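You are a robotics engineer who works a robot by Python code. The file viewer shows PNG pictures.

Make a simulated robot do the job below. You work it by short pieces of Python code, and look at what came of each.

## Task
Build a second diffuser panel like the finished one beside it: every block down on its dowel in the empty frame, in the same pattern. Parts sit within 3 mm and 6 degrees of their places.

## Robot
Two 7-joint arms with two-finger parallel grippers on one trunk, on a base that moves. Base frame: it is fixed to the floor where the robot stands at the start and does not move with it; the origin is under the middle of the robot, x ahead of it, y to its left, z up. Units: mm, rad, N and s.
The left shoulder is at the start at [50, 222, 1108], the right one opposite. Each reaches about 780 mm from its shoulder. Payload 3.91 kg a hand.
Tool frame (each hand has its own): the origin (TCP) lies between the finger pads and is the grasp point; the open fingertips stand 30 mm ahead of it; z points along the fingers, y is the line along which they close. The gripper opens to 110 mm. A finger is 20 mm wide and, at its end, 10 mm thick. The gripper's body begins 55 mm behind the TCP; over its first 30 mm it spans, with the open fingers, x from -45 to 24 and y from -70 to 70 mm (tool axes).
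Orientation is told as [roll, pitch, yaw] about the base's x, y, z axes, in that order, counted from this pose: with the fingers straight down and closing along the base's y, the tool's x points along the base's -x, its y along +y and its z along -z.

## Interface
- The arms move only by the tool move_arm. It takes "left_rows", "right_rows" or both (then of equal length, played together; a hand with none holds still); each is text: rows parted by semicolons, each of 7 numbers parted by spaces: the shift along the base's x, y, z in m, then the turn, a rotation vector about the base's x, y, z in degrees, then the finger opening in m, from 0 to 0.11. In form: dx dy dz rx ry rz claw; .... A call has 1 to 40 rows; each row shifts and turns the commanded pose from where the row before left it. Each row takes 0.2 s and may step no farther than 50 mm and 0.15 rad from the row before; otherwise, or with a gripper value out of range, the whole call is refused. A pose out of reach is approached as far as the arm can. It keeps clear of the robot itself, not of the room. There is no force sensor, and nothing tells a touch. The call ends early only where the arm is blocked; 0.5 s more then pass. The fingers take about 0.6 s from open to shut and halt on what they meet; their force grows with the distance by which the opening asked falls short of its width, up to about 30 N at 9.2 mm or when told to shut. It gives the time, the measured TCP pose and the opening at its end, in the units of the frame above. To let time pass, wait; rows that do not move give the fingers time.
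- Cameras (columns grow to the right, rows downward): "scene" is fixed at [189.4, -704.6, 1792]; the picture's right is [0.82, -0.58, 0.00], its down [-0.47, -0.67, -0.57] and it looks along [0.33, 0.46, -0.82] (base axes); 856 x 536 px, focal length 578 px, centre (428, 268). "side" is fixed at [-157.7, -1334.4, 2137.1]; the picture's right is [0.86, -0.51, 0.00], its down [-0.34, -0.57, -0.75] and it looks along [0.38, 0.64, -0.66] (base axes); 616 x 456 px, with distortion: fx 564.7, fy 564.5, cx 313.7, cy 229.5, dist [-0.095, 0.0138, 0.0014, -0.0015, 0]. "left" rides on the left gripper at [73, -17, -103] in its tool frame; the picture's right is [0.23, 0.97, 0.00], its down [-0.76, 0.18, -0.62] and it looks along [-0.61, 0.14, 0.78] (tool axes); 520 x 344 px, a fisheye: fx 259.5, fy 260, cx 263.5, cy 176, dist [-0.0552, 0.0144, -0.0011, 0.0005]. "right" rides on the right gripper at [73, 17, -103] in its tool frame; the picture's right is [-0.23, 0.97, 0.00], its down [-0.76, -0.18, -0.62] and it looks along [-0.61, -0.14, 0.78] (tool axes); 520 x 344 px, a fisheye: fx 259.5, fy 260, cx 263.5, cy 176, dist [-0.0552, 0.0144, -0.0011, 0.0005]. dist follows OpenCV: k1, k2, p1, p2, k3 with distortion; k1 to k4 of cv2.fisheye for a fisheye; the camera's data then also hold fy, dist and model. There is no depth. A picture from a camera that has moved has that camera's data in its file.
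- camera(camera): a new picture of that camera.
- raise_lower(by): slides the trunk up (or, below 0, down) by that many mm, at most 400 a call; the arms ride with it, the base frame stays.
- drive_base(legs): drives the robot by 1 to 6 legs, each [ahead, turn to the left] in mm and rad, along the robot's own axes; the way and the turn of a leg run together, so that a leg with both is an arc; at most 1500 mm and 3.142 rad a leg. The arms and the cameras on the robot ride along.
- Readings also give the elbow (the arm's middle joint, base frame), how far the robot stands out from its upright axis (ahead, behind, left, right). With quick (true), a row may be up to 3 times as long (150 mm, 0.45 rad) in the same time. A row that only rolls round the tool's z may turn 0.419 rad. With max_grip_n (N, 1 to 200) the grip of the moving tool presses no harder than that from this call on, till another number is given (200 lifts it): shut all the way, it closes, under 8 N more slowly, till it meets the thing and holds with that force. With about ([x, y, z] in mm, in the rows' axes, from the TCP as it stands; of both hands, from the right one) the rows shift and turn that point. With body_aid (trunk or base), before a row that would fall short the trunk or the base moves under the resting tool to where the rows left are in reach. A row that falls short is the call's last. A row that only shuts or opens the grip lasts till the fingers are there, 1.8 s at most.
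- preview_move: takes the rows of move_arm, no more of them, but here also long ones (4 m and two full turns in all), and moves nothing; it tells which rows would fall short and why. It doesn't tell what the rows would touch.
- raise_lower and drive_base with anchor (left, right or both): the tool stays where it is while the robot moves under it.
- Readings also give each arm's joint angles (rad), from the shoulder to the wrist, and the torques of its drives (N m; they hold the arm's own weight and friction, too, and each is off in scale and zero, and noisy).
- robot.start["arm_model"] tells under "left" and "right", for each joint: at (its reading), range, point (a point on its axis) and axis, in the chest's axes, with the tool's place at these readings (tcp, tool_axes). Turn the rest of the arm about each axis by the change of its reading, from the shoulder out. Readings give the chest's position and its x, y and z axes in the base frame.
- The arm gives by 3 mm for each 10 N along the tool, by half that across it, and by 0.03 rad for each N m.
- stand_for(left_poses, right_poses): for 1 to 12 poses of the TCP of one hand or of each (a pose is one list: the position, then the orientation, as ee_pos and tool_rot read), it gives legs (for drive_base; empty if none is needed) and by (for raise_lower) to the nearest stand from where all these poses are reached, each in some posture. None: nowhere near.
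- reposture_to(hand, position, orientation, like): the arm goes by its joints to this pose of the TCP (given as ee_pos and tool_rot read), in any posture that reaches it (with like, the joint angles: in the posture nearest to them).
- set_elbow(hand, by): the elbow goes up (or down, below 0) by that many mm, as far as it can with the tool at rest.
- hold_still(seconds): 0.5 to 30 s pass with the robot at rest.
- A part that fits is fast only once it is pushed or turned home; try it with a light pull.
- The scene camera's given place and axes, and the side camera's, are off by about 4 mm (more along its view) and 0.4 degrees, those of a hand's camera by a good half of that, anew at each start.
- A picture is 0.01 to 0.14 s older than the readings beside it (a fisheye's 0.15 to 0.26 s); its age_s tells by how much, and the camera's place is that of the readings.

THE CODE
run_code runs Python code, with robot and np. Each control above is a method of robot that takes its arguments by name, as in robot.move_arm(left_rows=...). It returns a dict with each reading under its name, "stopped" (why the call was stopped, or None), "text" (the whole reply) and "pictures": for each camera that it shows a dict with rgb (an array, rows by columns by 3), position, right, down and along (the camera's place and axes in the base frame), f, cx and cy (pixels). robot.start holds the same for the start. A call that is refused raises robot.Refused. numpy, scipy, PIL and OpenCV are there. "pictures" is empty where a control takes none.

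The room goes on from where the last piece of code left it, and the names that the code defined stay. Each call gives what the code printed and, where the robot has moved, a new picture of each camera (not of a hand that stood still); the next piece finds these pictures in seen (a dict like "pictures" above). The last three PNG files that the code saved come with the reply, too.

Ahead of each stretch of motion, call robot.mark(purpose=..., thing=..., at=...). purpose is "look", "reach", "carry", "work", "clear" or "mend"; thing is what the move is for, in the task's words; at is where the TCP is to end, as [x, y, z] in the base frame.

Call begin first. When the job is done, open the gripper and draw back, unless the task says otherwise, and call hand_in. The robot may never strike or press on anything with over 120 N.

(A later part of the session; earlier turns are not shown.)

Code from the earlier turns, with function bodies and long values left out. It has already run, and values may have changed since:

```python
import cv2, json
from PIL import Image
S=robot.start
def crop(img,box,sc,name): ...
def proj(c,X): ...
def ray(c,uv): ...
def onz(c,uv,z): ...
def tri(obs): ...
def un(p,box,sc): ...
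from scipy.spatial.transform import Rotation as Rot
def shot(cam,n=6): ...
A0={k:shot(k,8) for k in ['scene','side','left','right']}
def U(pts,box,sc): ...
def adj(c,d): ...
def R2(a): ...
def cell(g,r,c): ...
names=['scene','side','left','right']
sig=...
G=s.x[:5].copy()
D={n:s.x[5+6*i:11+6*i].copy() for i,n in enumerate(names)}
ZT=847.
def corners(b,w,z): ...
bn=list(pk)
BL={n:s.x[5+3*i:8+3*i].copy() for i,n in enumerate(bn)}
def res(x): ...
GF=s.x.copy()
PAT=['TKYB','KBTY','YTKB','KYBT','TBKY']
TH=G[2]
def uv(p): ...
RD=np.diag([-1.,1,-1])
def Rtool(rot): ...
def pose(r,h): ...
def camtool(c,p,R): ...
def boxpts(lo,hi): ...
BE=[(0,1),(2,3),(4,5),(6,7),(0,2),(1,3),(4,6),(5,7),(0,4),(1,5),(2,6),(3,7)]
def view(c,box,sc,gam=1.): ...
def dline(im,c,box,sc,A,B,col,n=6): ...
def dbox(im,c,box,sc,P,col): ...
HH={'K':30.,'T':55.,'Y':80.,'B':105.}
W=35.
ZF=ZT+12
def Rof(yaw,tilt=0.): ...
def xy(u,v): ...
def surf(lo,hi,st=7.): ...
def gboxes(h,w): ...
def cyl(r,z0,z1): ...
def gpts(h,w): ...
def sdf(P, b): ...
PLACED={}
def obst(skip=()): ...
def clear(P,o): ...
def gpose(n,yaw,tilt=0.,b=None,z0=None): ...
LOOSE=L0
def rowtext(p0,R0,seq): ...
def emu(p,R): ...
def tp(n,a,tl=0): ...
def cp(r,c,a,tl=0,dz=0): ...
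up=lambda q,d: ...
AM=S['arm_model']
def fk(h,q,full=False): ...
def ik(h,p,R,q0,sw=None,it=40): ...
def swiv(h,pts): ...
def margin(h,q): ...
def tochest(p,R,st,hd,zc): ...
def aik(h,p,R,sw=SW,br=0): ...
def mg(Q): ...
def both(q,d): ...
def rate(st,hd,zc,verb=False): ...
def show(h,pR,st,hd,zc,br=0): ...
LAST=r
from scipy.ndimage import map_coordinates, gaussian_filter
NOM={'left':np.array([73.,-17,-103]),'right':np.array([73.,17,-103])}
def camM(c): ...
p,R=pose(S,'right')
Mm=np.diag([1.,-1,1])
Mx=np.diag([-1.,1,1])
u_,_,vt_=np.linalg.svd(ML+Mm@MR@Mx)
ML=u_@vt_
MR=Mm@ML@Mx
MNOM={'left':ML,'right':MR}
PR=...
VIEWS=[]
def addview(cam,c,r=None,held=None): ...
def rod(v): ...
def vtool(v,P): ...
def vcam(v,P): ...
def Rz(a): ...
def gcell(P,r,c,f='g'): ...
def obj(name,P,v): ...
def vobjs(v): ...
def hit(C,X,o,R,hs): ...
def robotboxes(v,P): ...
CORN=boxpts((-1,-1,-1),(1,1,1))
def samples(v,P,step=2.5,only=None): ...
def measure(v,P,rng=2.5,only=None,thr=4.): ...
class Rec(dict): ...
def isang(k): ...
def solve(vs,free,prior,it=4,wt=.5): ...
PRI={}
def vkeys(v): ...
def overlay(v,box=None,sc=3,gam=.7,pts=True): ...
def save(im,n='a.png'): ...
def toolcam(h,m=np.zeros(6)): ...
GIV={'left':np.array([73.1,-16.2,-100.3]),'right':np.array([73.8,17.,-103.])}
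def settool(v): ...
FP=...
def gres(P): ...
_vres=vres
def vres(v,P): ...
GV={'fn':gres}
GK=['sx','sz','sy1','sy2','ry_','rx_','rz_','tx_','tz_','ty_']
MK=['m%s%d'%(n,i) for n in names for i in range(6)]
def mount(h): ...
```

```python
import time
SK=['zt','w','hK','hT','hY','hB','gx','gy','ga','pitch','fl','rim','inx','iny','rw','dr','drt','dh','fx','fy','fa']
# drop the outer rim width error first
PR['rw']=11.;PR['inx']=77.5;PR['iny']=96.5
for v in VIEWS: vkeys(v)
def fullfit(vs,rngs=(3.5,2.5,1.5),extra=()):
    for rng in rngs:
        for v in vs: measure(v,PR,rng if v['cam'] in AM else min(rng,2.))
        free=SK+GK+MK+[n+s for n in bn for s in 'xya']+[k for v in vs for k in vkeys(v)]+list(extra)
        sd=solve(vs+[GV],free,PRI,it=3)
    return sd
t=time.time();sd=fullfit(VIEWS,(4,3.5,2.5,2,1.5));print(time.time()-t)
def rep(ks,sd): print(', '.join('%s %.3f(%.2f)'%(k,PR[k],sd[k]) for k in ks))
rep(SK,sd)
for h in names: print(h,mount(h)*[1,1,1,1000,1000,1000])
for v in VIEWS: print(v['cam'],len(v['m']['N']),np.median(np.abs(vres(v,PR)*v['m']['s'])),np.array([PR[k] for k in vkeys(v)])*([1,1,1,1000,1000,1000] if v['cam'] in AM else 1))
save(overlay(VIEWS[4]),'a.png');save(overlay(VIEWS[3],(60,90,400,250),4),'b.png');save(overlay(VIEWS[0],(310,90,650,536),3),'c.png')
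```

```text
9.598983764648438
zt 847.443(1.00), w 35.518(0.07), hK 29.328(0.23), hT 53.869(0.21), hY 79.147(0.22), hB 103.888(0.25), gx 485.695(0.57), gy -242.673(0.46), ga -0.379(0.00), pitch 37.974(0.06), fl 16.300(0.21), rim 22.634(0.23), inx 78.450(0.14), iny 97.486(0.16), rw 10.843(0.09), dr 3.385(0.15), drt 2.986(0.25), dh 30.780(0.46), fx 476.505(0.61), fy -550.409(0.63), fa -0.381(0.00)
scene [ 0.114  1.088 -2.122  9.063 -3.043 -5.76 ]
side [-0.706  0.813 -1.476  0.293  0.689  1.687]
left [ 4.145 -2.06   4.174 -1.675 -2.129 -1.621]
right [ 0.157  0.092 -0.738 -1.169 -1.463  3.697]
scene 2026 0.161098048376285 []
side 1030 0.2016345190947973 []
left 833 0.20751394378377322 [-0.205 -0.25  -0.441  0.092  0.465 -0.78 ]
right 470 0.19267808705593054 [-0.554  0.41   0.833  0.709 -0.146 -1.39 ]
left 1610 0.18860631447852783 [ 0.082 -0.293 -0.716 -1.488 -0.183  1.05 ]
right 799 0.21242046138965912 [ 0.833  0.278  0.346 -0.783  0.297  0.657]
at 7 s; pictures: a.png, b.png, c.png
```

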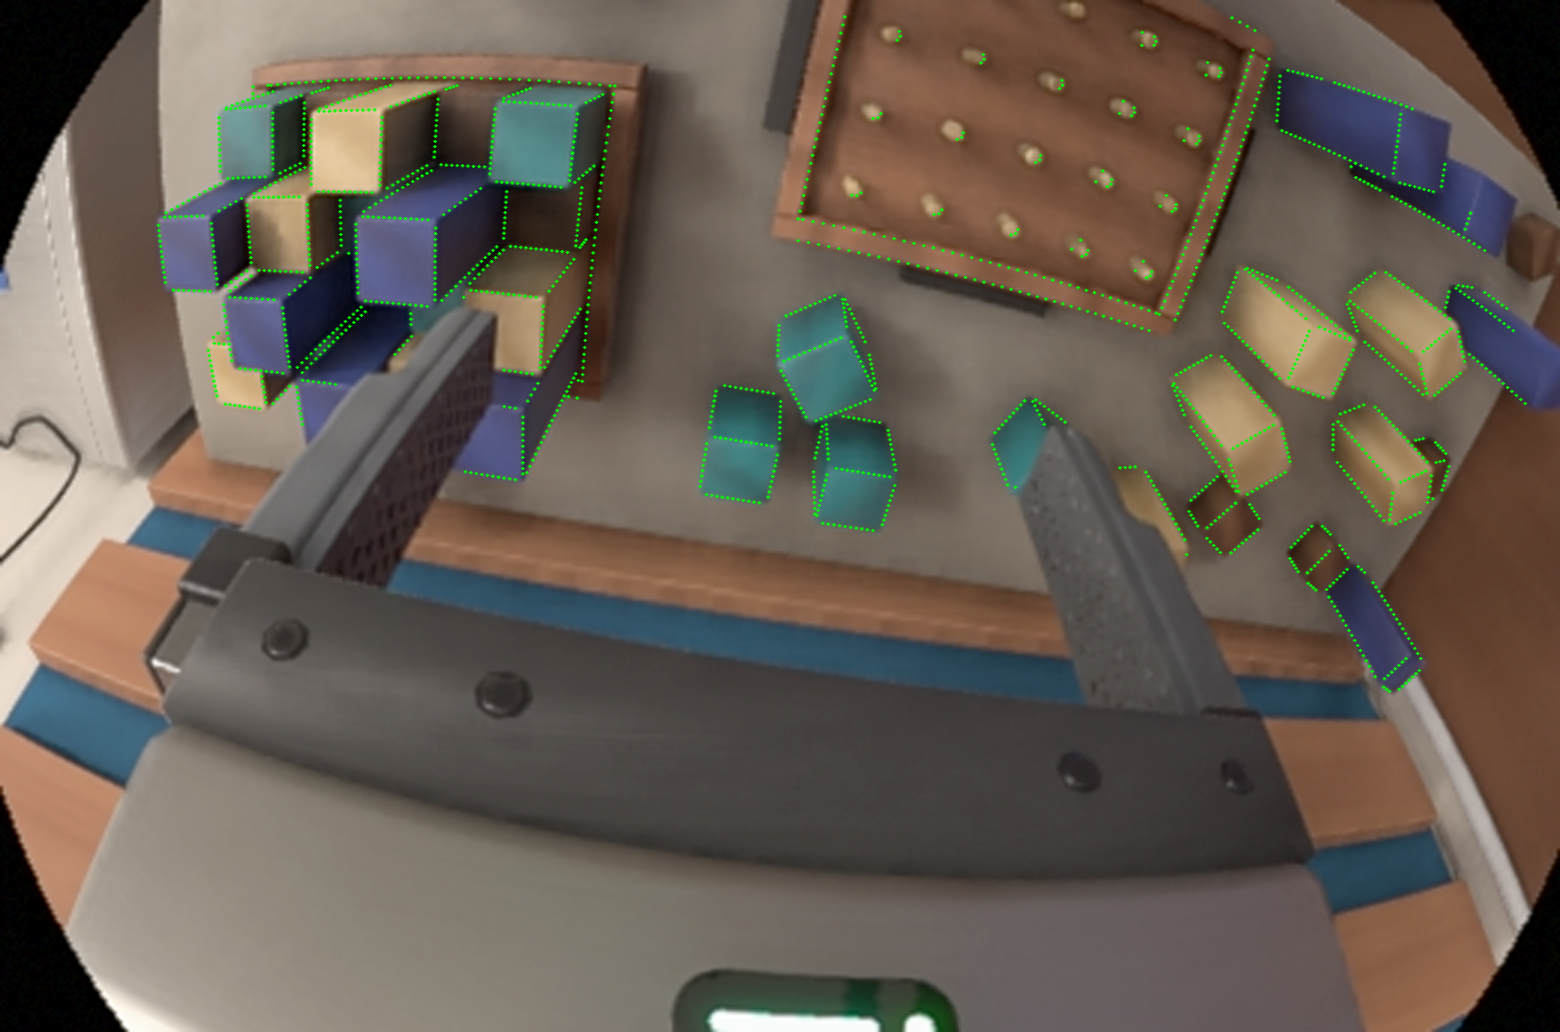

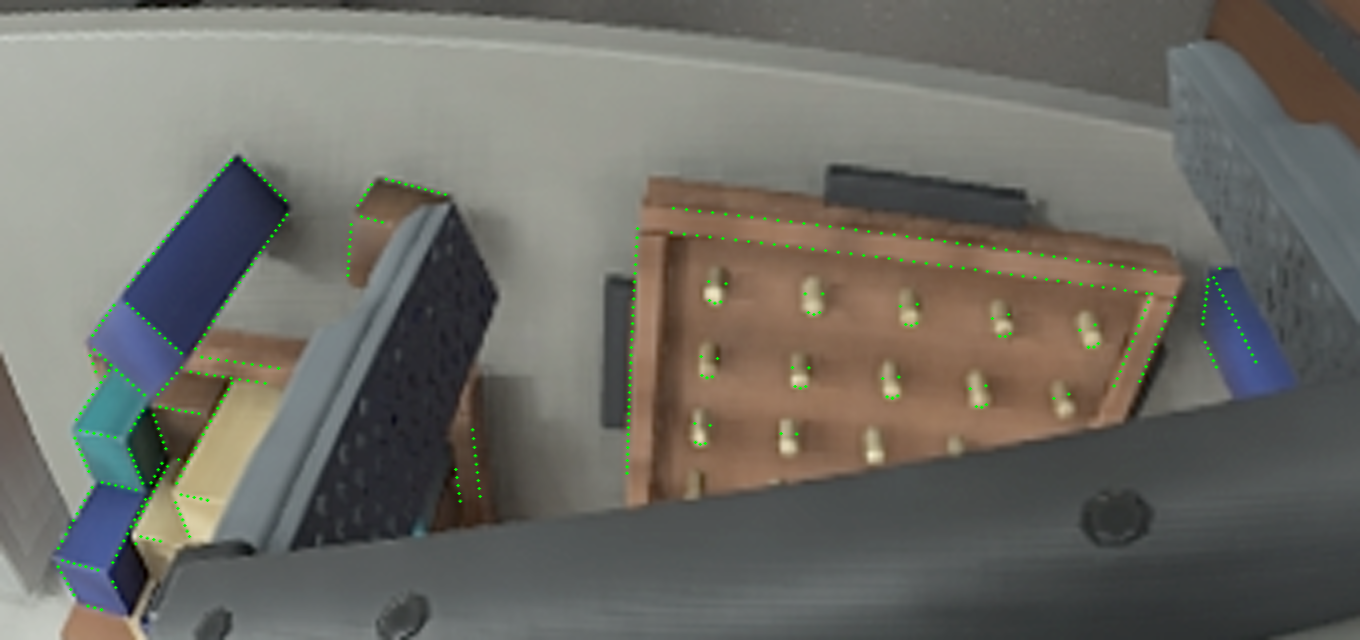

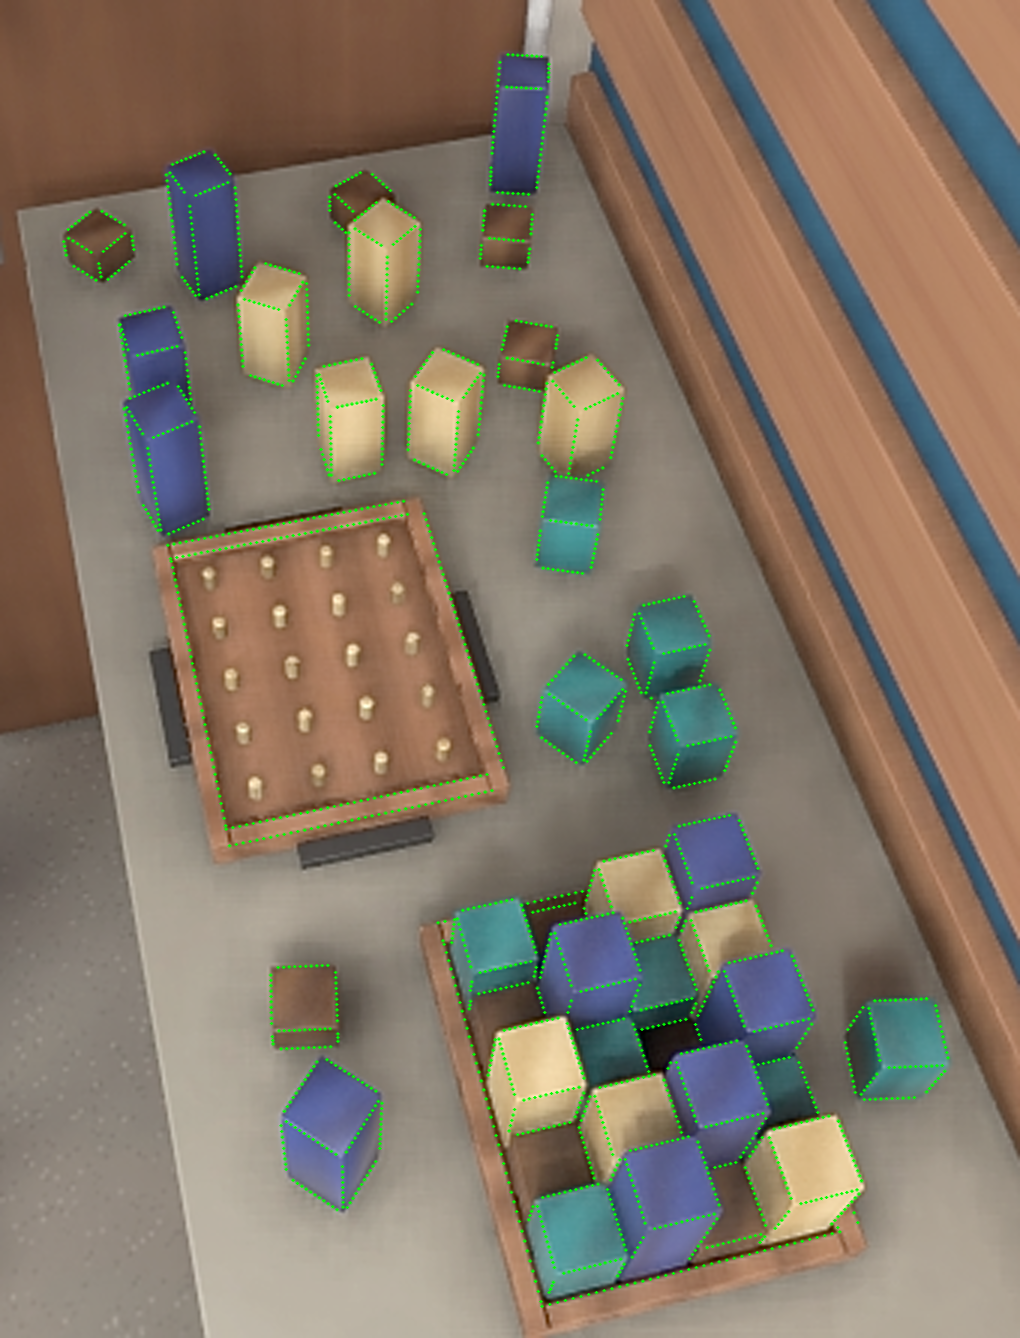

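```python
def sync():
    global ZT,ZF,G,GF,W
    ZT=PR['zt'];ZF=ZT+PR['fl'];W=36.
    G=np.array([PR['gx'],PR['gy'],PR['ga'],PR['pitch'],ZT+PR['dh']]);GF=np.array([PR['fx'],PR['fy'],PR['fa']])
    for n in bn: BL[n]=np.array([PR[n+s] for s in 'xya'])
    for k in 'KTYB': HH[k]=PR['h'+k]+.3
sync()
_obst=obst
def obst(skip=(),frame=False):
    o=_obst(skip);o['side']=np.r_[xy(0,644),TH,2000,200,0,3000]
    if frame: o['frame']=np.r_[G[:3],90,109,ZT,G[4]];o['table']=np.r_[xy(620,-75),TH,220,480,0,ZT]
    return o
from scipy.spatial.transform import Slerp
def rounded(Wp,rad):
    Wp=[np.array(w,float) for w in Wp];Wp=[Wp[0]]+[w for a,w in zip(Wp,Wp[1:]) if np.linalg.norm(w-a)>.5];o=[Wp[0]]
    for i in range(1,len(Wp)-1):
        a,b,c=Wp[i-1:i+2];la,lc=np.linalg.norm(a-b),np.linalg.norm(c-b)
        ra=min(rad,la*(.5 if i>1 else .62));rc=min(rad,lc*(.5 if i<len(Wp)-2 else .62));A=b+(a-b)/la*ra;C=b+(c-b)/lc*rc
        o+=[(1-t)**2*A+2*t*(1-t)*b+t*t*C for t in np.linspace(0,1,16)]
    o=np.array(o+[Wp[-1]]);s=np.r_[0,np.cumsum(np.linalg.norm(np.diff(o,axis=0),axis=1))];ss=np.linspace(0,s[-1],max(8,int(s[-1]/2)))
    return np.stack([np.interp(ss,s,o[:,k]) for k in range(3)],1)
def mkpath(A,B,z1,z2,via=None,rad=55.,f0=.08,f1=.92):
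    pa,Ra=A;pb,Rb=B;Wp=[pa,np.r_[pa[:2],max(z1,pa[2])]]+([np.r_[via,(max(z1,pa[2])+max(z2,pb[2]))/2]] if via is not None else [])+[np.r_[pb[:2],max(z2,pb[2])],pb]
    P=rounded(Wp,rad);hs=np.r_[0,np.cumsum(np.linalg.norm(np.diff(P[:,:2],axis=0),axis=1))];f=hs/hs[-1] if hs[-1]>20 else np.linspace(0,1,len(P))
    f=np.clip((f-f0*.3)/(1-.3*f0-.3*(1-f1)),0,1);f=.5*f+.5*f*f*(3-2*f)
    return P,Slerp([0,1],Rot.from_matrix([Ra,Rb]))(f).as_matrix()
def timed(P,Rs,vmax=46.,acc=17.,aend=11.,wmax=.135):
    ds=np.linalg.norm(np.diff(P,axis=0),axis=1)+1e-9;da=Rot.from_matrix(Rs[1:]@np.transpose(Rs[:-1],(0,2,1))).magnitude()
    de=np.maximum(ds,da*vmax/wmax);s=np.r_[0,np.cumsum(de)];sm=(s[1:]+s[:-1])/2
    T=np.diff(P,axis=0)/ds[:,None];k=np.r_[0,np.linalg.norm(np.diff(T,axis=0),axis=1)/ds[1:]]
    v=np.minimum.reduce([np.full(len(de),vmax),np.sqrt(2*acc*sm),np.sqrt(2*aend*(s[-1]-sm)),np.maximum(np.sqrt(26/(k+1e-6)),18)])
    for i in range(1,len(v)): v[i]=min(v[i],np.sqrt(v[i-1]**2+2*acc*de[i]))
    for i in range(len(v)-2,-1,-1): v[i]=min(v[i],np.sqrt(v[i+1]**2+2*acc*de[i]))
    t=np.r_[0,np.cumsum(de/v)];n=int(np.ceil(t[-1]));tt=np.linspace(0,t[-1],n+1)[1:].clip(0,t[-1])
    return np.stack([np.interp(tt,t,P[:,k]) for k in range(3)],1),Slerp(t,Rot.from_matrix(Rs))(tt).as_matrix()
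def heldpts(n,Hp,Hr):
    h=HH[n[0]];return surf(np.array([-18,-18,-h]),np.array([18,18,0.]),9)@Hr.T+Hp
def pathclear(h,P,Rs,w,o,extra=None,ends=()):
    pts=gpts(h,w)[::2];pts=pts if extra is None else np.vstack([pts,extra]);idx=np.unique(np.r_[np.arange(0,len(P),4),len(P)-1]);res_=[]
    for i in idx:
        X=pts@Rs[i].T+P[i];da,db=np.linalg.norm((P[i]-P[0])[:2]),np.linalg.norm((P[i]-P[-1])[:2])
        oo={n:b for n,b in o.items() if not((n in ends[0] and da<2.5) or (n in ends[1] and db<2.5))} if ends else o
        res_.append(clear(X,oo)+(min(da,db),))
    return res_
def plan(h,A,B,w,o,extra=None,ends=((),()),via=None,need=14.,m1=0,m2=0):
    best=None;cands=[]
    for d1 in range(m1,200,15):
        for d2 in range(m2,200,15):
            z1,z2=A[0][2]+d1,B[0][2]+d2;cands.append((d1+d2+np.hypot(np.linalg.norm((A[0]-B[0])[:2]),z1-z2)+.1*abs(z1-z2),z1,z2))
    for L,z1,z2 in sorted(cands):
        P,Rs=mkpath(A,B,z1,z2,via)
        if best is not None:
            pass
        cl_=None;good=True;pts=gpts(h,w)[::3];pts=pts if extra is None else np.vstack([pts,extra])
        if 'c0' not in locals():
            c0=[clear(pts@Rs[i].T+P[i],{n:b for n,b in o.items() if n not in ends[j]})[0] for j,i in enumerate((0,-1))]
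        order=np.arange(0,len(P),4);order=order[np.argsort((order*7)%16,kind='stable')];mn=(1e9,None)
        for i in order:
            da,db=np.linalg.norm((P[i]-P[0])[:2]),np.linalg.norm((P[i]-P[-1])[:2])
            oo={n:b for n,b in o.items() if not((n in ends[0] and da<2) or (n in ends[1] and db<2))}
            c=clear(pts@Rs[i].T+P[i],oo);lim=min(need,max(min(c0[0],need)-2,2)+da*.25,max(min(c0[1],need)-2,2)+db*.25)
            if (c[1] in ends[0]): lim=min(lim,3+da*.4)
            if (c[1] in ends[1]): lim=min(lim,3+db*.4)
            if c[0]<lim: good=False;break
            mn=min(mn,c)
        if good: return P,Rs,dict(up=round(z1-A[0][2]),down=round(z2-B[0][2]),minclear=mn)
    raise RuntimeError('no path')
robot.mark(purpose='reach',thing='blocks on the table (trunk up for elbow room)',at=[496.,-363.,1246.])
r=robot.raise_lower(by=120);print(r['text']);LAST=r
```

```text
clock: 8.5
left_ee_pos: [496.1, -361.9, 1244.4]
left_tool_rot: [0.001, 0.0, -0.41]
left_gripper_width: 109.8
left_joint angles: [2.197, 0.284, -1.698, 1.506, 2.166, -1.667, 1.213]
left_joint torques: [14.36, 0.82, 5.29, -3.26, -0.11, -0.08, 0.11]
left_elbow: [496.1, -75.4, 1396.4]
right_ee_pos: [268.2, -529.2, 1213.9]
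right_tool_rot: [0.001, 0.0, -0.413]
right_gripper_width: 110.1
right_joint angles: [-0.019, 2.314, 0.576, 2.302, -0.689, 1.403, -2.253]
right_joint torques: [4.97, 4.53, 2.71, -4.23, 0.09, 0.16, -0.05]
right_elbow: [6.2, -649.2, 1437.7]
trunk travel left (down, up): [-470.0, 12.0]
robot x, y, heading: [118.3, -224.8, -0.412]
stands out: [449.0, 293.0, 348.0, 504.0]
chest position: [117.2, -223.7, 1228.4]
chest axes: [[0.9163, -0.4005, -0.0001], [0.4005, 0.9163, 0.0001], [0.0001, -0.0001, 1.0]]
at 9 s; pictures: scene, right, left, side
```

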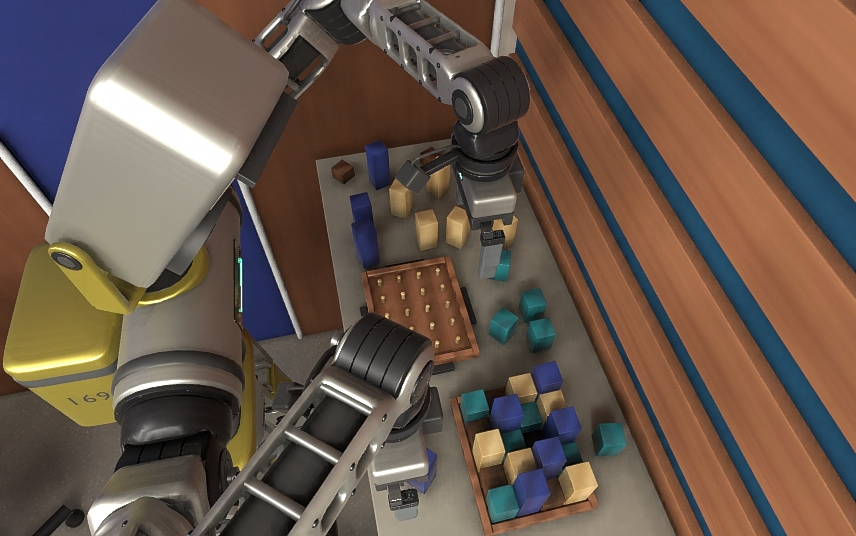

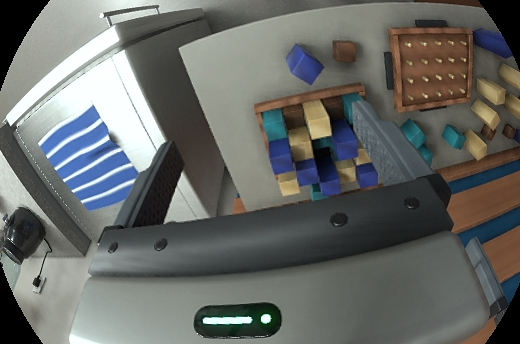

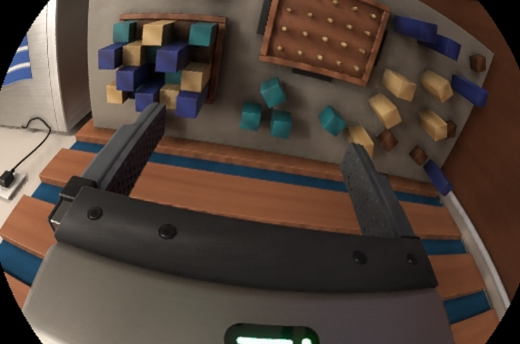

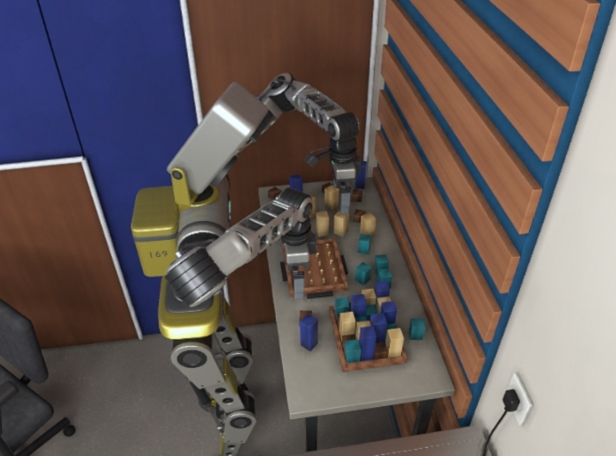

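```python
def fkw(r,h):
    P,R=fk(h,r[h+'_joint angles']);Rc=np.array(r['chest axes']).T;u,_,vt=np.linalg.svd(Rc);Rc=u@vt
    u,_,vt=np.linalg.svd(R);return np.array(r['chest position'])+Rc@P,Rc@u@vt
for k in AM: settool(addview(k,shot(k,4),LAST))
for v in VIEWS[2:]:
    h=v['cam'];p,R=pose(v['r'],h);pf,Rf=fkw(v['r'],h);pc=v['c']['position']-camM(v['c'])@MNOM[h].T@NOM[h]
    print(h,'read-fk',p-pf,'cam-fk',pc-pf,'rot read-fk',Rot.from_matrix(R@Rf.T).as_rotvec()*1000,'cam-fk',Rot.from_matrix(camM(v['c'])@MNOM[h].T@Rf.T).as_rotvec()*1000)
```

```text
left read-fk [-0.383  0.057  2.268] cam-fk [-0.426  1.19  -0.523] rot read-fk [0.861 0.469 1.88 ] cam-fk [0.575 1.523 2.054]
right read-fk [-0.76  -0.5    0.111] cam-fk [-1.952 -1.116  0.32 ] rot read-fk [-2.586  3.909  0.53 ] cam-fk [-2.872  2.855  0.703]
left read-fk [0.054 0.272 1.444] cam-fk [ 0.332  0.866 -1.188] rot read-fk [1.254 1.028 1.672] cam-fk [2.559 2.817 1.301]
right read-fk [-0.545 -0.93   0.502] cam-fk [-0.696 -0.227  0.317] rot read-fk [ 0.957  0.144 -1.216] cam-fk [ 1.854  2.289 -1.439]
left read-fk [-0.433  0.481 -1.503] cam-fk [ 0.043  0.562 -2.748] rot read-fk [ 1.225 -1.126  1.417] cam-fk [2.231 0.887 2.648]
right read-fk [-0.687 -0.114 -1.102] cam-fk [-1.561 -0.116 -0.755] rot read-fk [-0.799  0.781 -1.624] cam-fk [-1.436  3.53  -0.971]
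at 9 s; pictures: none, as the robot has not moved
```

```python
GIV['left']=np.array([72.8,-16.4,-101.])
def settool(v):
    h=v['cam'];Rc=camM(v['c'])@MNOM[h].T;p,R=pose(v['r'],h);pf,Rf=fkw(v['r'],h)
    v['R']=Rot.from_matrix([Rc,R,Rf]).mean().as_matrix();v['giv']=R.T@(v['c']['position']-p)
    v['p']=(p+pf+v['c']['position']-v['R']@GIV[h])/3
for v in VIEWS[2:]: settool(v)
sd=fullfit(VIEWS,(2.5,1.5));rep(SK,sd);sync()
CMD={v['cam']:vtool(v,PR) for v in VIEWS[-2:]};WC={'left':110.,'right':110.}
print(CMD['left'][0],CMD['right'][0])
class Halt(Exception): pass
def fl3(p): return [round(float(x),1) for x in p]
def run(seqs,prev=True,**kw):
    global LAST
    n=max(len(s) for s in seqs.values());assert n<=40,n
    for h in seqs: seqs[h]=list(seqs[h])+[seqs[h][-1]]*(n-len(seqs[h]))
    a={h+'_rows':rowtext(*CMD[h],s) for h,s in seqs.items()}
    if prev:
        t=robot.preview_move(**a)['text']
        if 'every row is in reach' not in t: raise Halt('preview: '+t)
    r=robot.move_arm(**a,**kw);LAST=r
    for h,s in seqs.items(): CMD[h]=(s[-1][0].copy(),s[-1][1].copy());WC[h]=s[-1][2]
    if r['stopped']: raise Halt(r['text'])
    return r
def status(h):
    r=LAST;p,R=pose(r,h);q=np.array(r[h+'_joint angles']);e=uv(r[h+'_elbow'])[0]
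    print(' t%.1f %s err'%(r['clock'],h),(p-CMD[h][0]).round(1),(Rot.from_matrix(R@CMD[h][1].T).as_rotvec()*1000).round(0),'w',r[h+'_gripper_width'],'q',q.round(2),'elb',e.round(),'zc',r['chest position'][2])
def look(h,held=None,n=3):
    v=addview(h,shot(h,n),LAST,held);settool(v);vkeys(v);v['cmd']=(CMD[h][0].copy(),CMD[h][1].copy());return v
n='K4';h='left'
Bp=up(tp(n,-24),45)
P,Rs,info=plan(h,CMD[h],Bp,50,obst(frame=True),m2=45);print(info)
Pt,Rt=timed(P,Rs);ws=np.linspace(110,50,len(Pt)+1)[1:]
robot.mark(purpose='reach',thing='brown block',at=fl3(tp(n,-24)[0]))
r=run({h:list(zip(Pt,Rt,ws))});status(h)
v=look(h);save(overlay(v))
```

```text
zt 847.348(0.97), w 35.507(0.06), hK 29.262(0.21), hT 53.832(0.19), hY 79.039(0.20), hB 103.768(0.23), gx 485.517(0.53), gy -242.302(0.41), ga -0.380(0.00), pitch 37.938(0.06), fl 16.347(0.19), rim 22.424(0.21), inx 78.305(0.13), iny 97.300(0.15), rw 11.015(0.08), dr 3.361(0.15), drt 2.838(0.20), dh 30.894(0.40), fx 476.355(0.55), fy -549.696(0.52), fa -0.381(0.00)
[ 496.175 -363.041 1245.62 ] [ 268.871 -529.93  1214.174]
{'up': 0, 'down': 45, 'minclear': (np.float64(30.2), 'Y5')}
 t11.8 left err [ 1.  -0.3 -1.8] [-6. -0. -1.] w 49.9 q [ 1.57  0.8  -1.95  1.15  1.74 -1.22 -0.1 ] elb [ 475.  248. 1223.] zc 1228.9
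at 12 s; pictures: scene, left, side, a.png
```

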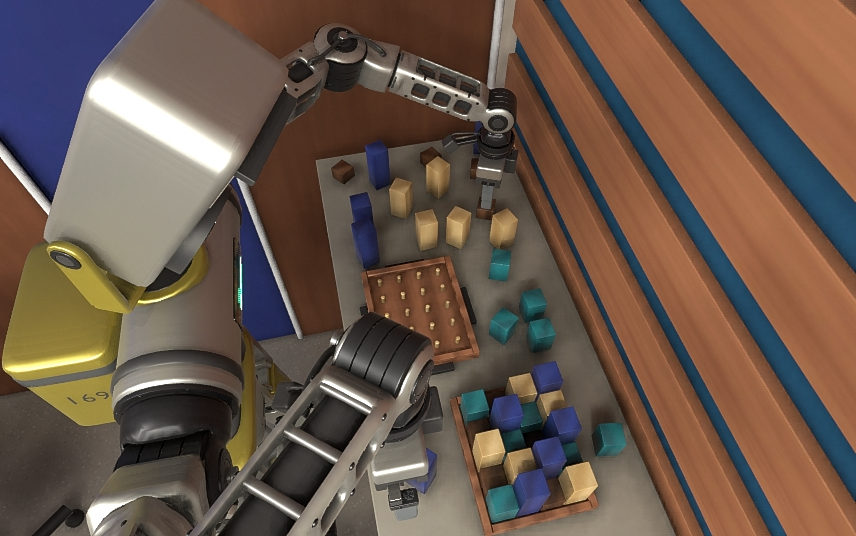

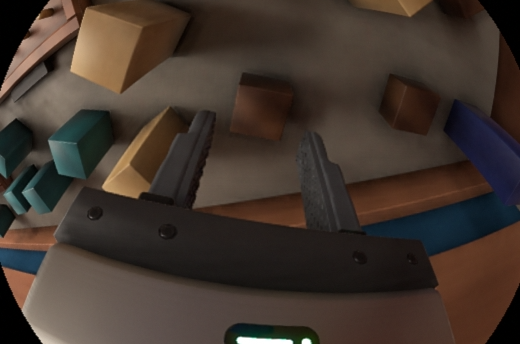

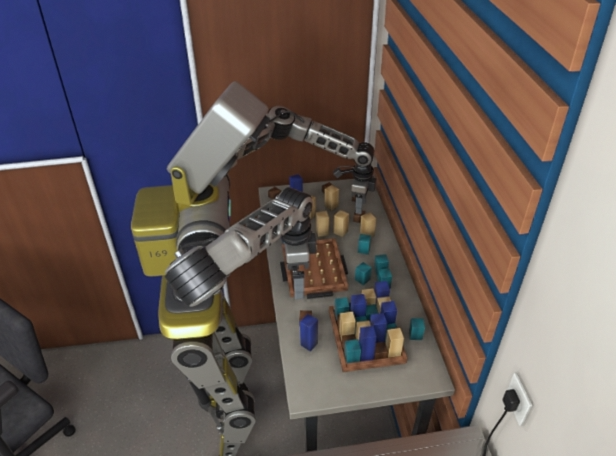

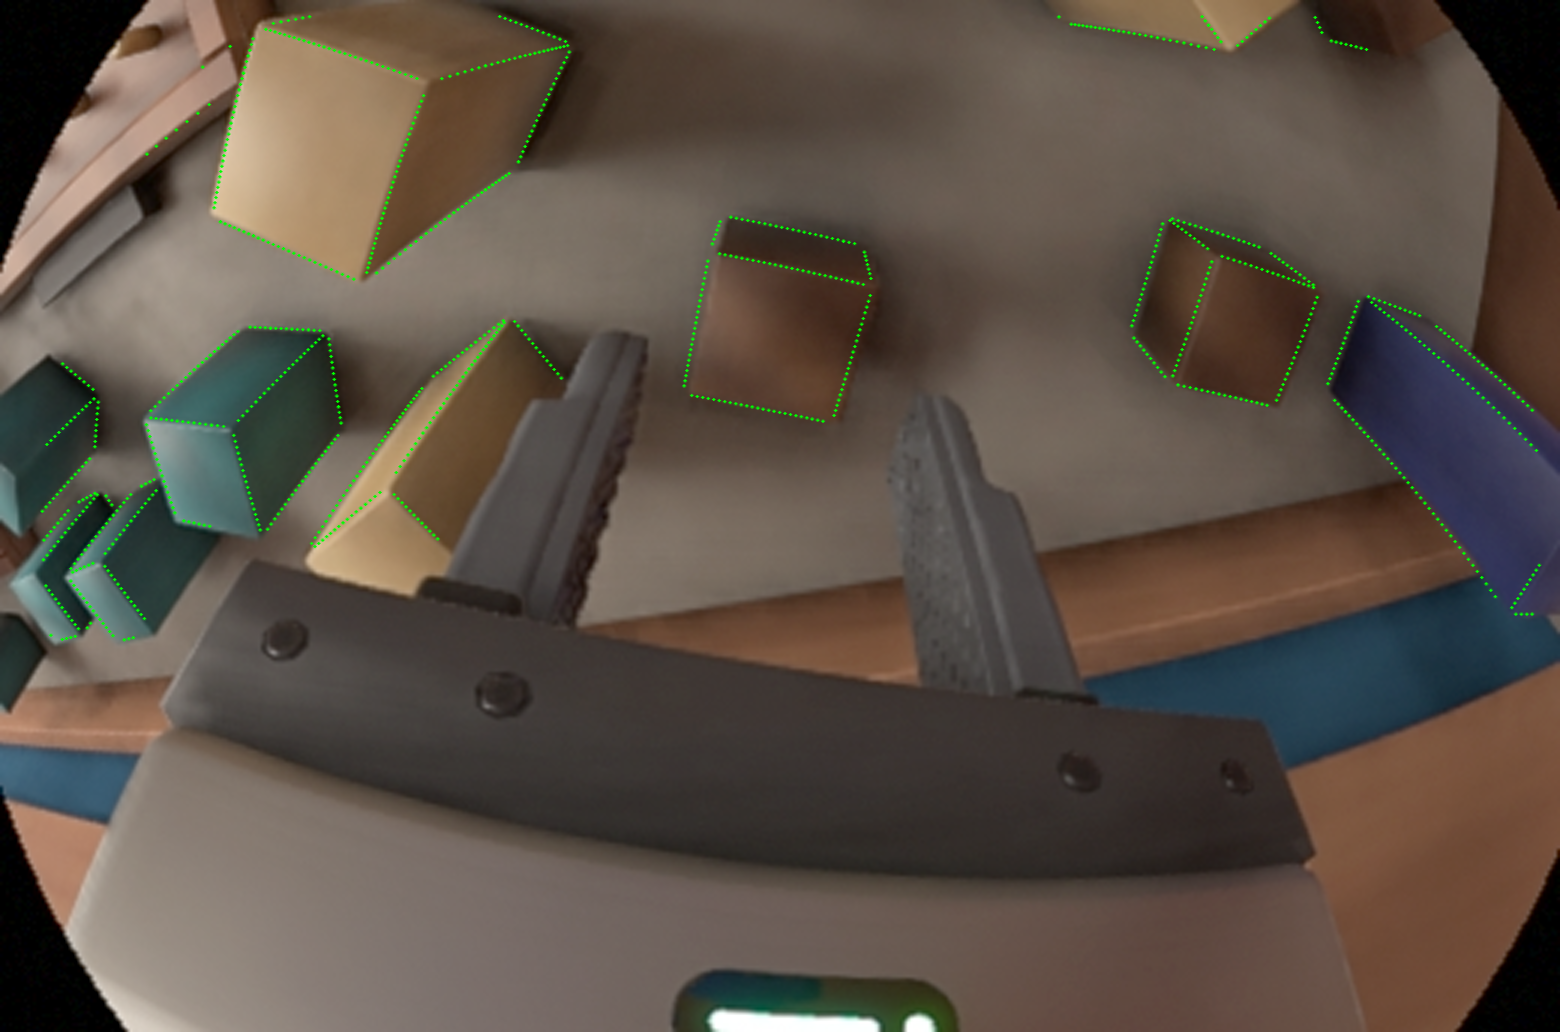

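```python
PR.update(icx=0.,icy=0.,ifl=0.,ifr=0.);PRI.update(icx=(-.25,.4),icy=(-.25,.4),ifl=(0,.3),ifr=(0,.3))
_vcam=vcam
def intr(c,h,P):
    c['cx']=263.5+P['icx'];c['cy']=176+P['icy'];d=P['if'+h[0]];c['f']=259.5+d;c['fy']=260+d;return c
def vcam(v,P):
    c=_vcam(v,P)
    return intr(c,v['cam'],P) if v['cam'] in AM else c
def gres(P):
    X=[(P['sx'],y,P['sz']) for y in (-P['sy1'],-P['sy2'],P['sy2'],P['sy1'])]+[(P['rx_'],s*P['ry_'],P['rz_']) for s in (-1,1)]+[(a*P['tx_'],s*P['ty_'],P['tz_']) for s in (-1,1) for a in (1,-1)]
    o=[]
    for h in AM:
        c=intr(toolcam(h,np.array([P['m%s%d'%(h,i)] for i in range(6)])),h,P);o.append(((proj(c,X)-FP[h])/np.array([.2]*4+[.4]*2+[.35]*4)[:,None]).ravel())
    return np.concatenate(o)
GV={'fn':gres};IK_=['icx','icy','ifl','ifr']
sd=fullfit(VIEWS,(3,2,1.5),IK_);rep(SK+IK_,sd);sync()
def vinfo(v):
    p,R=vtool(v,PR);s=' view %d %s n%d med %.2f d'%(v['id'],v['cam'],len(v['m']['N']),np.median(np.abs(vres(v,PR)*v['m']['s'])))
    print(s,(np.array([PR[k] for k in vkeys(v)])*[1,1,1,1e3,1e3,1e3]).round(1),*(['true-cmd',(p-v['cmd'][0]).round(2),(Rot.from_matrix(R@v['cmd'][1].T).as_rotvec()*1e3).round(1)] if 'cmd' in v else []))
for v in VIEWS[2:]: vinfo(v)
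for h in AM: print(h,toolcam(h,mount(h))['position'],mount(h)[3:]*1000)
print(BL['K4'],tp('K4',-24)[0],CMD['left'][0])
```

```text
zt 847.380(0.87), w 35.396(0.05), hK 29.249(0.16), hT 54.217(0.15), hY 79.218(0.17), hB 103.925(0.19), gx 485.467(0.46), gy -242.217(0.37), ga -0.379(0.00), pitch 37.917(0.05), fl 16.469(0.19), rim 22.758(0.19), inx 78.269(0.11), iny 97.286(0.13), rw 10.956(0.08), dr 3.324(0.14), drt 2.821(0.20), dh 31.151(0.40), fx 476.384(0.51), fy -549.429(0.49), fa -0.380(0.00), icx 0.443(0.24), icy -0.003(0.19), ifl -0.034(0.16), ifr 0.005(0.20)
 view 2 left n832 med 0.21 d [-0.2  0.   0.  -0.2  0.2 -0.2]
 view 3 right n470 med 0.18 d [-0.8  0.5  0.6  0.1  0.2 -0.7]
 view 4 left n1610 med 0.19 d [ 0.   0.3 -0.4 -1.4 -0.2  1.8]
 view 5 right n828 med 0.22 d [ 0.9  0.9  0.3 -0.3  0.   0.7]
 view 6 left n1417 med 0.20 d [-0.1 -0.7  0.6  0.3 -0.9 -1. ]
 view 7 right n1029 med 0.22 d [ 0.4 -0.6 -0.2  0.1 -0.3 -0.7]
 view 8 left n875 med 0.17 d [-0.1 -0.4 -0.8  0.7  0.9 -0.2] true-cmd [ 1.26 -0.37 -2.51] [-5.9  0.4 -1.9]
left [ 72.81  -12.741 -98.452] [-1.013 -0.074 -1.234]
right [  73.168   17.264 -103.607] [-0.595 -0.2    3.663]
[ 748.615 -112.215    0.744] [ 748.615 -112.215  891.93 ] [ 748.241 -113.18   936.91 ]
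at 12 s; pictures: none, as the robot has not moved
```

```python
def offs(v):
    p,R=vtool(v,PR);return p-v['cmd'][0],R@v['cmd'][1].T
def cmdfor(T,off): return T[0]-off[0],off[1].T@T[1]
def line(A,B,**k):
    n=max(8,int(np.linalg.norm(B[0]-A[0])/1));s=np.linspace(0,1,n);f=np.clip(s*2.5,0,1);f=f*f*(3-2*f)
    P=np.c_[A[0][:2]+f[:,None]*(B[0]-A[0])[:2],A[0][2]+s*(B[0]-A[0])[2]]
    return timed(P,Slerp([0,1],Rot.from_matrix([A[1],B[1]]))(f).as_matrix(),**k)
def quick(v,rngs=(4,2.5,1.5),extra=(),only=None):
    for rng in rngs:
        measure(v,PR,rng,only=only);sd=solve([v],vkeys(v)+list(extra),PRI,it=2)
    return sd
OFF={'left':offs(v)}
Tg=tp(n,-24);Pt,Rt=line(CMD[h],cmdfor(Tg,OFF[h]))
run({h:[(p,R,50) for p,R in zip(Pt,Rt)]});status(h)
vg=look(h);quick(vg);vinfo(vg);pg,Rg=vtool(vg,PR);print('grasp err',pg-Tg[0],Rot.from_matrix(Rg@Tg[1].T).as_rotvec()*1e3)
if np.abs(pg-Tg[0]).max()<3:
    run({h:[CMD[h]+(22,)]},prev=False);status(h)
```

```text
Traceback (most recent call last):
  File "code26", line 14, in <module>
    Tg=tp(n,-24);Pt,Rt=line(CMD[h],cmdfor(Tg,OFF[h]))
                                             ~~~^^^
KeyError: 'right'
at 12 s; pictures: none, as the robot has not moved
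```

```python
h='left';n='K4';OFF={'left':offs(VIEWS[8])}
Tg=tp(n,-24);Pt,Rt=line(CMD[h],cmdfor(Tg,OFF[h]))
run({h:[(p,R,50) for p,R in zip(Pt,Rt)]});status(h)
vg=look(h);quick(vg);vinfo(vg);pg,Rg=vtool(vg,PR);print('grasp err',pg-Tg[0],Rot.from_matrix(Rg@Tg[1].T).as_rotvec()*1e3)
if np.abs(pg-Tg[0]).max()<3:
    run({h:[CMD[h]+(22,)]},prev=False);status(h)
```

```text
t12.9 left err [-1.3  0.6 -1.9] [-0.  3.  3.] w 49.9 q [ 1.47  0.76 -1.95  1.09  1.72 -1.15 -0.1 ] elb [ 478.  242. 1199.] zc 1228.9
 view 9 left n730 med 0.23 d [ 1.  -1.7  1.3  0.   0.7 -0.3] true-cmd [ 0.32 -1.05 -0.33] [-0.2  2.2  2.1]
grasp err [-0.935 -0.68   2.179] [5.683 1.745 3.992]
 t13.5 left err [-1.5  0.6  0.2] [0. 1. 3.] w 35.3 q [ 1.47  0.77 -1.95  1.09  1.72 -1.15 -0.1 ] elb [ 481.  239. 1201.] zc 1228.8
at 14 s; pictures: scene, left, side
```

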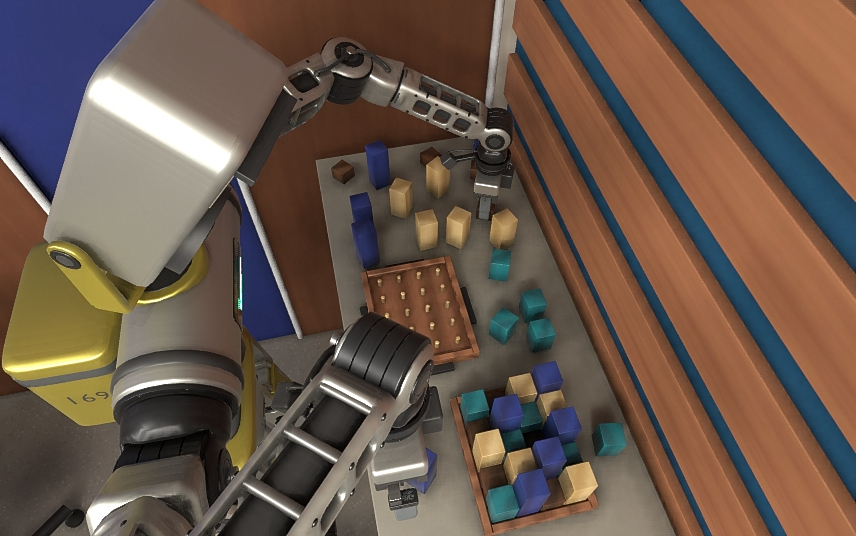

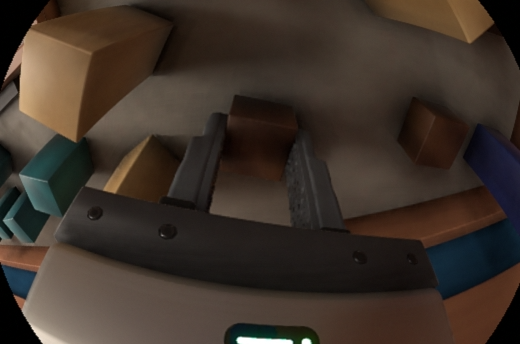

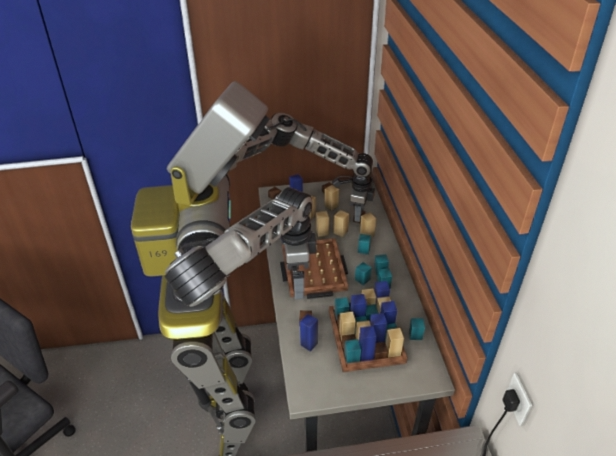

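```python
HK=lambda n:['H'+n+s for s in ('x','y','z','rx','ry','rz')]
def sethold(n,vg):
    p,R=vtool(vg,PR);b=BL[n];ty=np.arctan2(R[1,1],R[0,1])-np.pi/2;a=ty+((b[2]-ty+np.pi/4)%(np.pi/2)-np.pi/4)
    t=R.T@(np.r_[b[:2],ZT+PR['h'+n[0]]]-p);r=Rot.from_matrix(R.T@Rz(a)@RD).as_rotvec()
    print(' hold before closing',t.round(2),(r*1e3).round(1))
    for k,val,sg in zip(HK(n),[t[0],0,t[2],0,r[1],0],[1.,.3,.7,.004,.008,.004]): PR[k]=val;PRI[k]=(val,sg)
    LOOSE.discard(n)
def hold(n):
    x=np.array([PR[k] for k in HK(n)]);return x[:3],rod(x[3:])@RD
def placepose(n,rc,a,dz=0.,dxy=(0,0)):
    Hp,Hr=hold(n);Rb=Rz(G[2]+np.radians(a));R=Rb@Hr.T
    return np.r_[cell(G,*rc)+dxy,ZF+PR['h'+n[0]]+dz]-R@Hp,R
def hinfo(n): x=np.array([PR[k] for k in HK(n)]);print(' held',x[:3].round(2),(x[3:]*1e3).round(1))
sethold(n,vg)
vc=look(h,n);sd=quick(vc,extra=HK(n));vinfo(vc);hinfo(n)
save(overlay(vc,(170,60,360,230),7,.5),'a.png')
OFF[h]=(np.mean([offs(v)[0] for v in (vg,vc)],0),offs(vc)[1])
def carry(h,n,rc,a,hov,via=None):
    Hp,Hr=hold(n);B=cmdfor(placepose(n,rc,a,hov),OFF[h]);o=obst(frame=True)
    ends=(['table']+[k for k in o if k=='frame' and 0],['frame']+[k for k in o if k[0]=='P'])
    P,Rs,info=plan(h,CMD[h],B,36,o,heldpts(n,Hp,Hr),ends,via,m1=15,m2=15);print(' carry',info)
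    Pt,Rt=timed(P,Rs,aend=8);robot.mark(purpose='carry',thing=NAME[n[0]]+' block',at=fl3(placepose(n,rc,a)[0]))
    run({h:[(p,R,22) for p,R in zip(Pt,Rt)]});status(h)
NAME={'K':'brown','T':'teal','Y':'yellow','B':'blue'}
rc=(2,2)
carry(h,n,rc,0,25)
vh=look(h,n);sd=quick(vh,extra=HK(n));vinfo(vh);hinfo(n);save(overlay(vh),'b.png')
```

```text
hold before closing [-0.23  1.1  17.48] [ 2.6 -5.4  4. ]
 view 10 left n713 med 0.19 d [ 0.2 -1.5 -0.4 -0.1  0.3 -1.2] true-cmd [-0.44 -0.72 -0.85] [-0.3  1.8  0.9]
 held [-0.98 -0.02 17.  ] [ 1.  -9.  -2.1]
 carry {'up': 105, 'down': 45, 'minclear': (np.float64(17.5), 'Y4')}
 t16.8 left err [-0.4  2.3 -1.2] [-1.  3. -5.] w 35.3 q [ 1.66  0.66 -2.04  2.04  1.46 -1.18  1.41] elb [ 498.  216. 1242.] zc 1225.1
 view 11 left n1001 med 0.27 d [-0.1 -1.2  0.3  1.3 -0.4 -1. ] true-cmd [-0.41  0.7   0.07] [ 1.   2.  -4.9]
 held [-1.38  0.1  17.2 ] [0.  0.1 0.7]
at 17 s; pictures: scene, left, side, a.png, b.png
```

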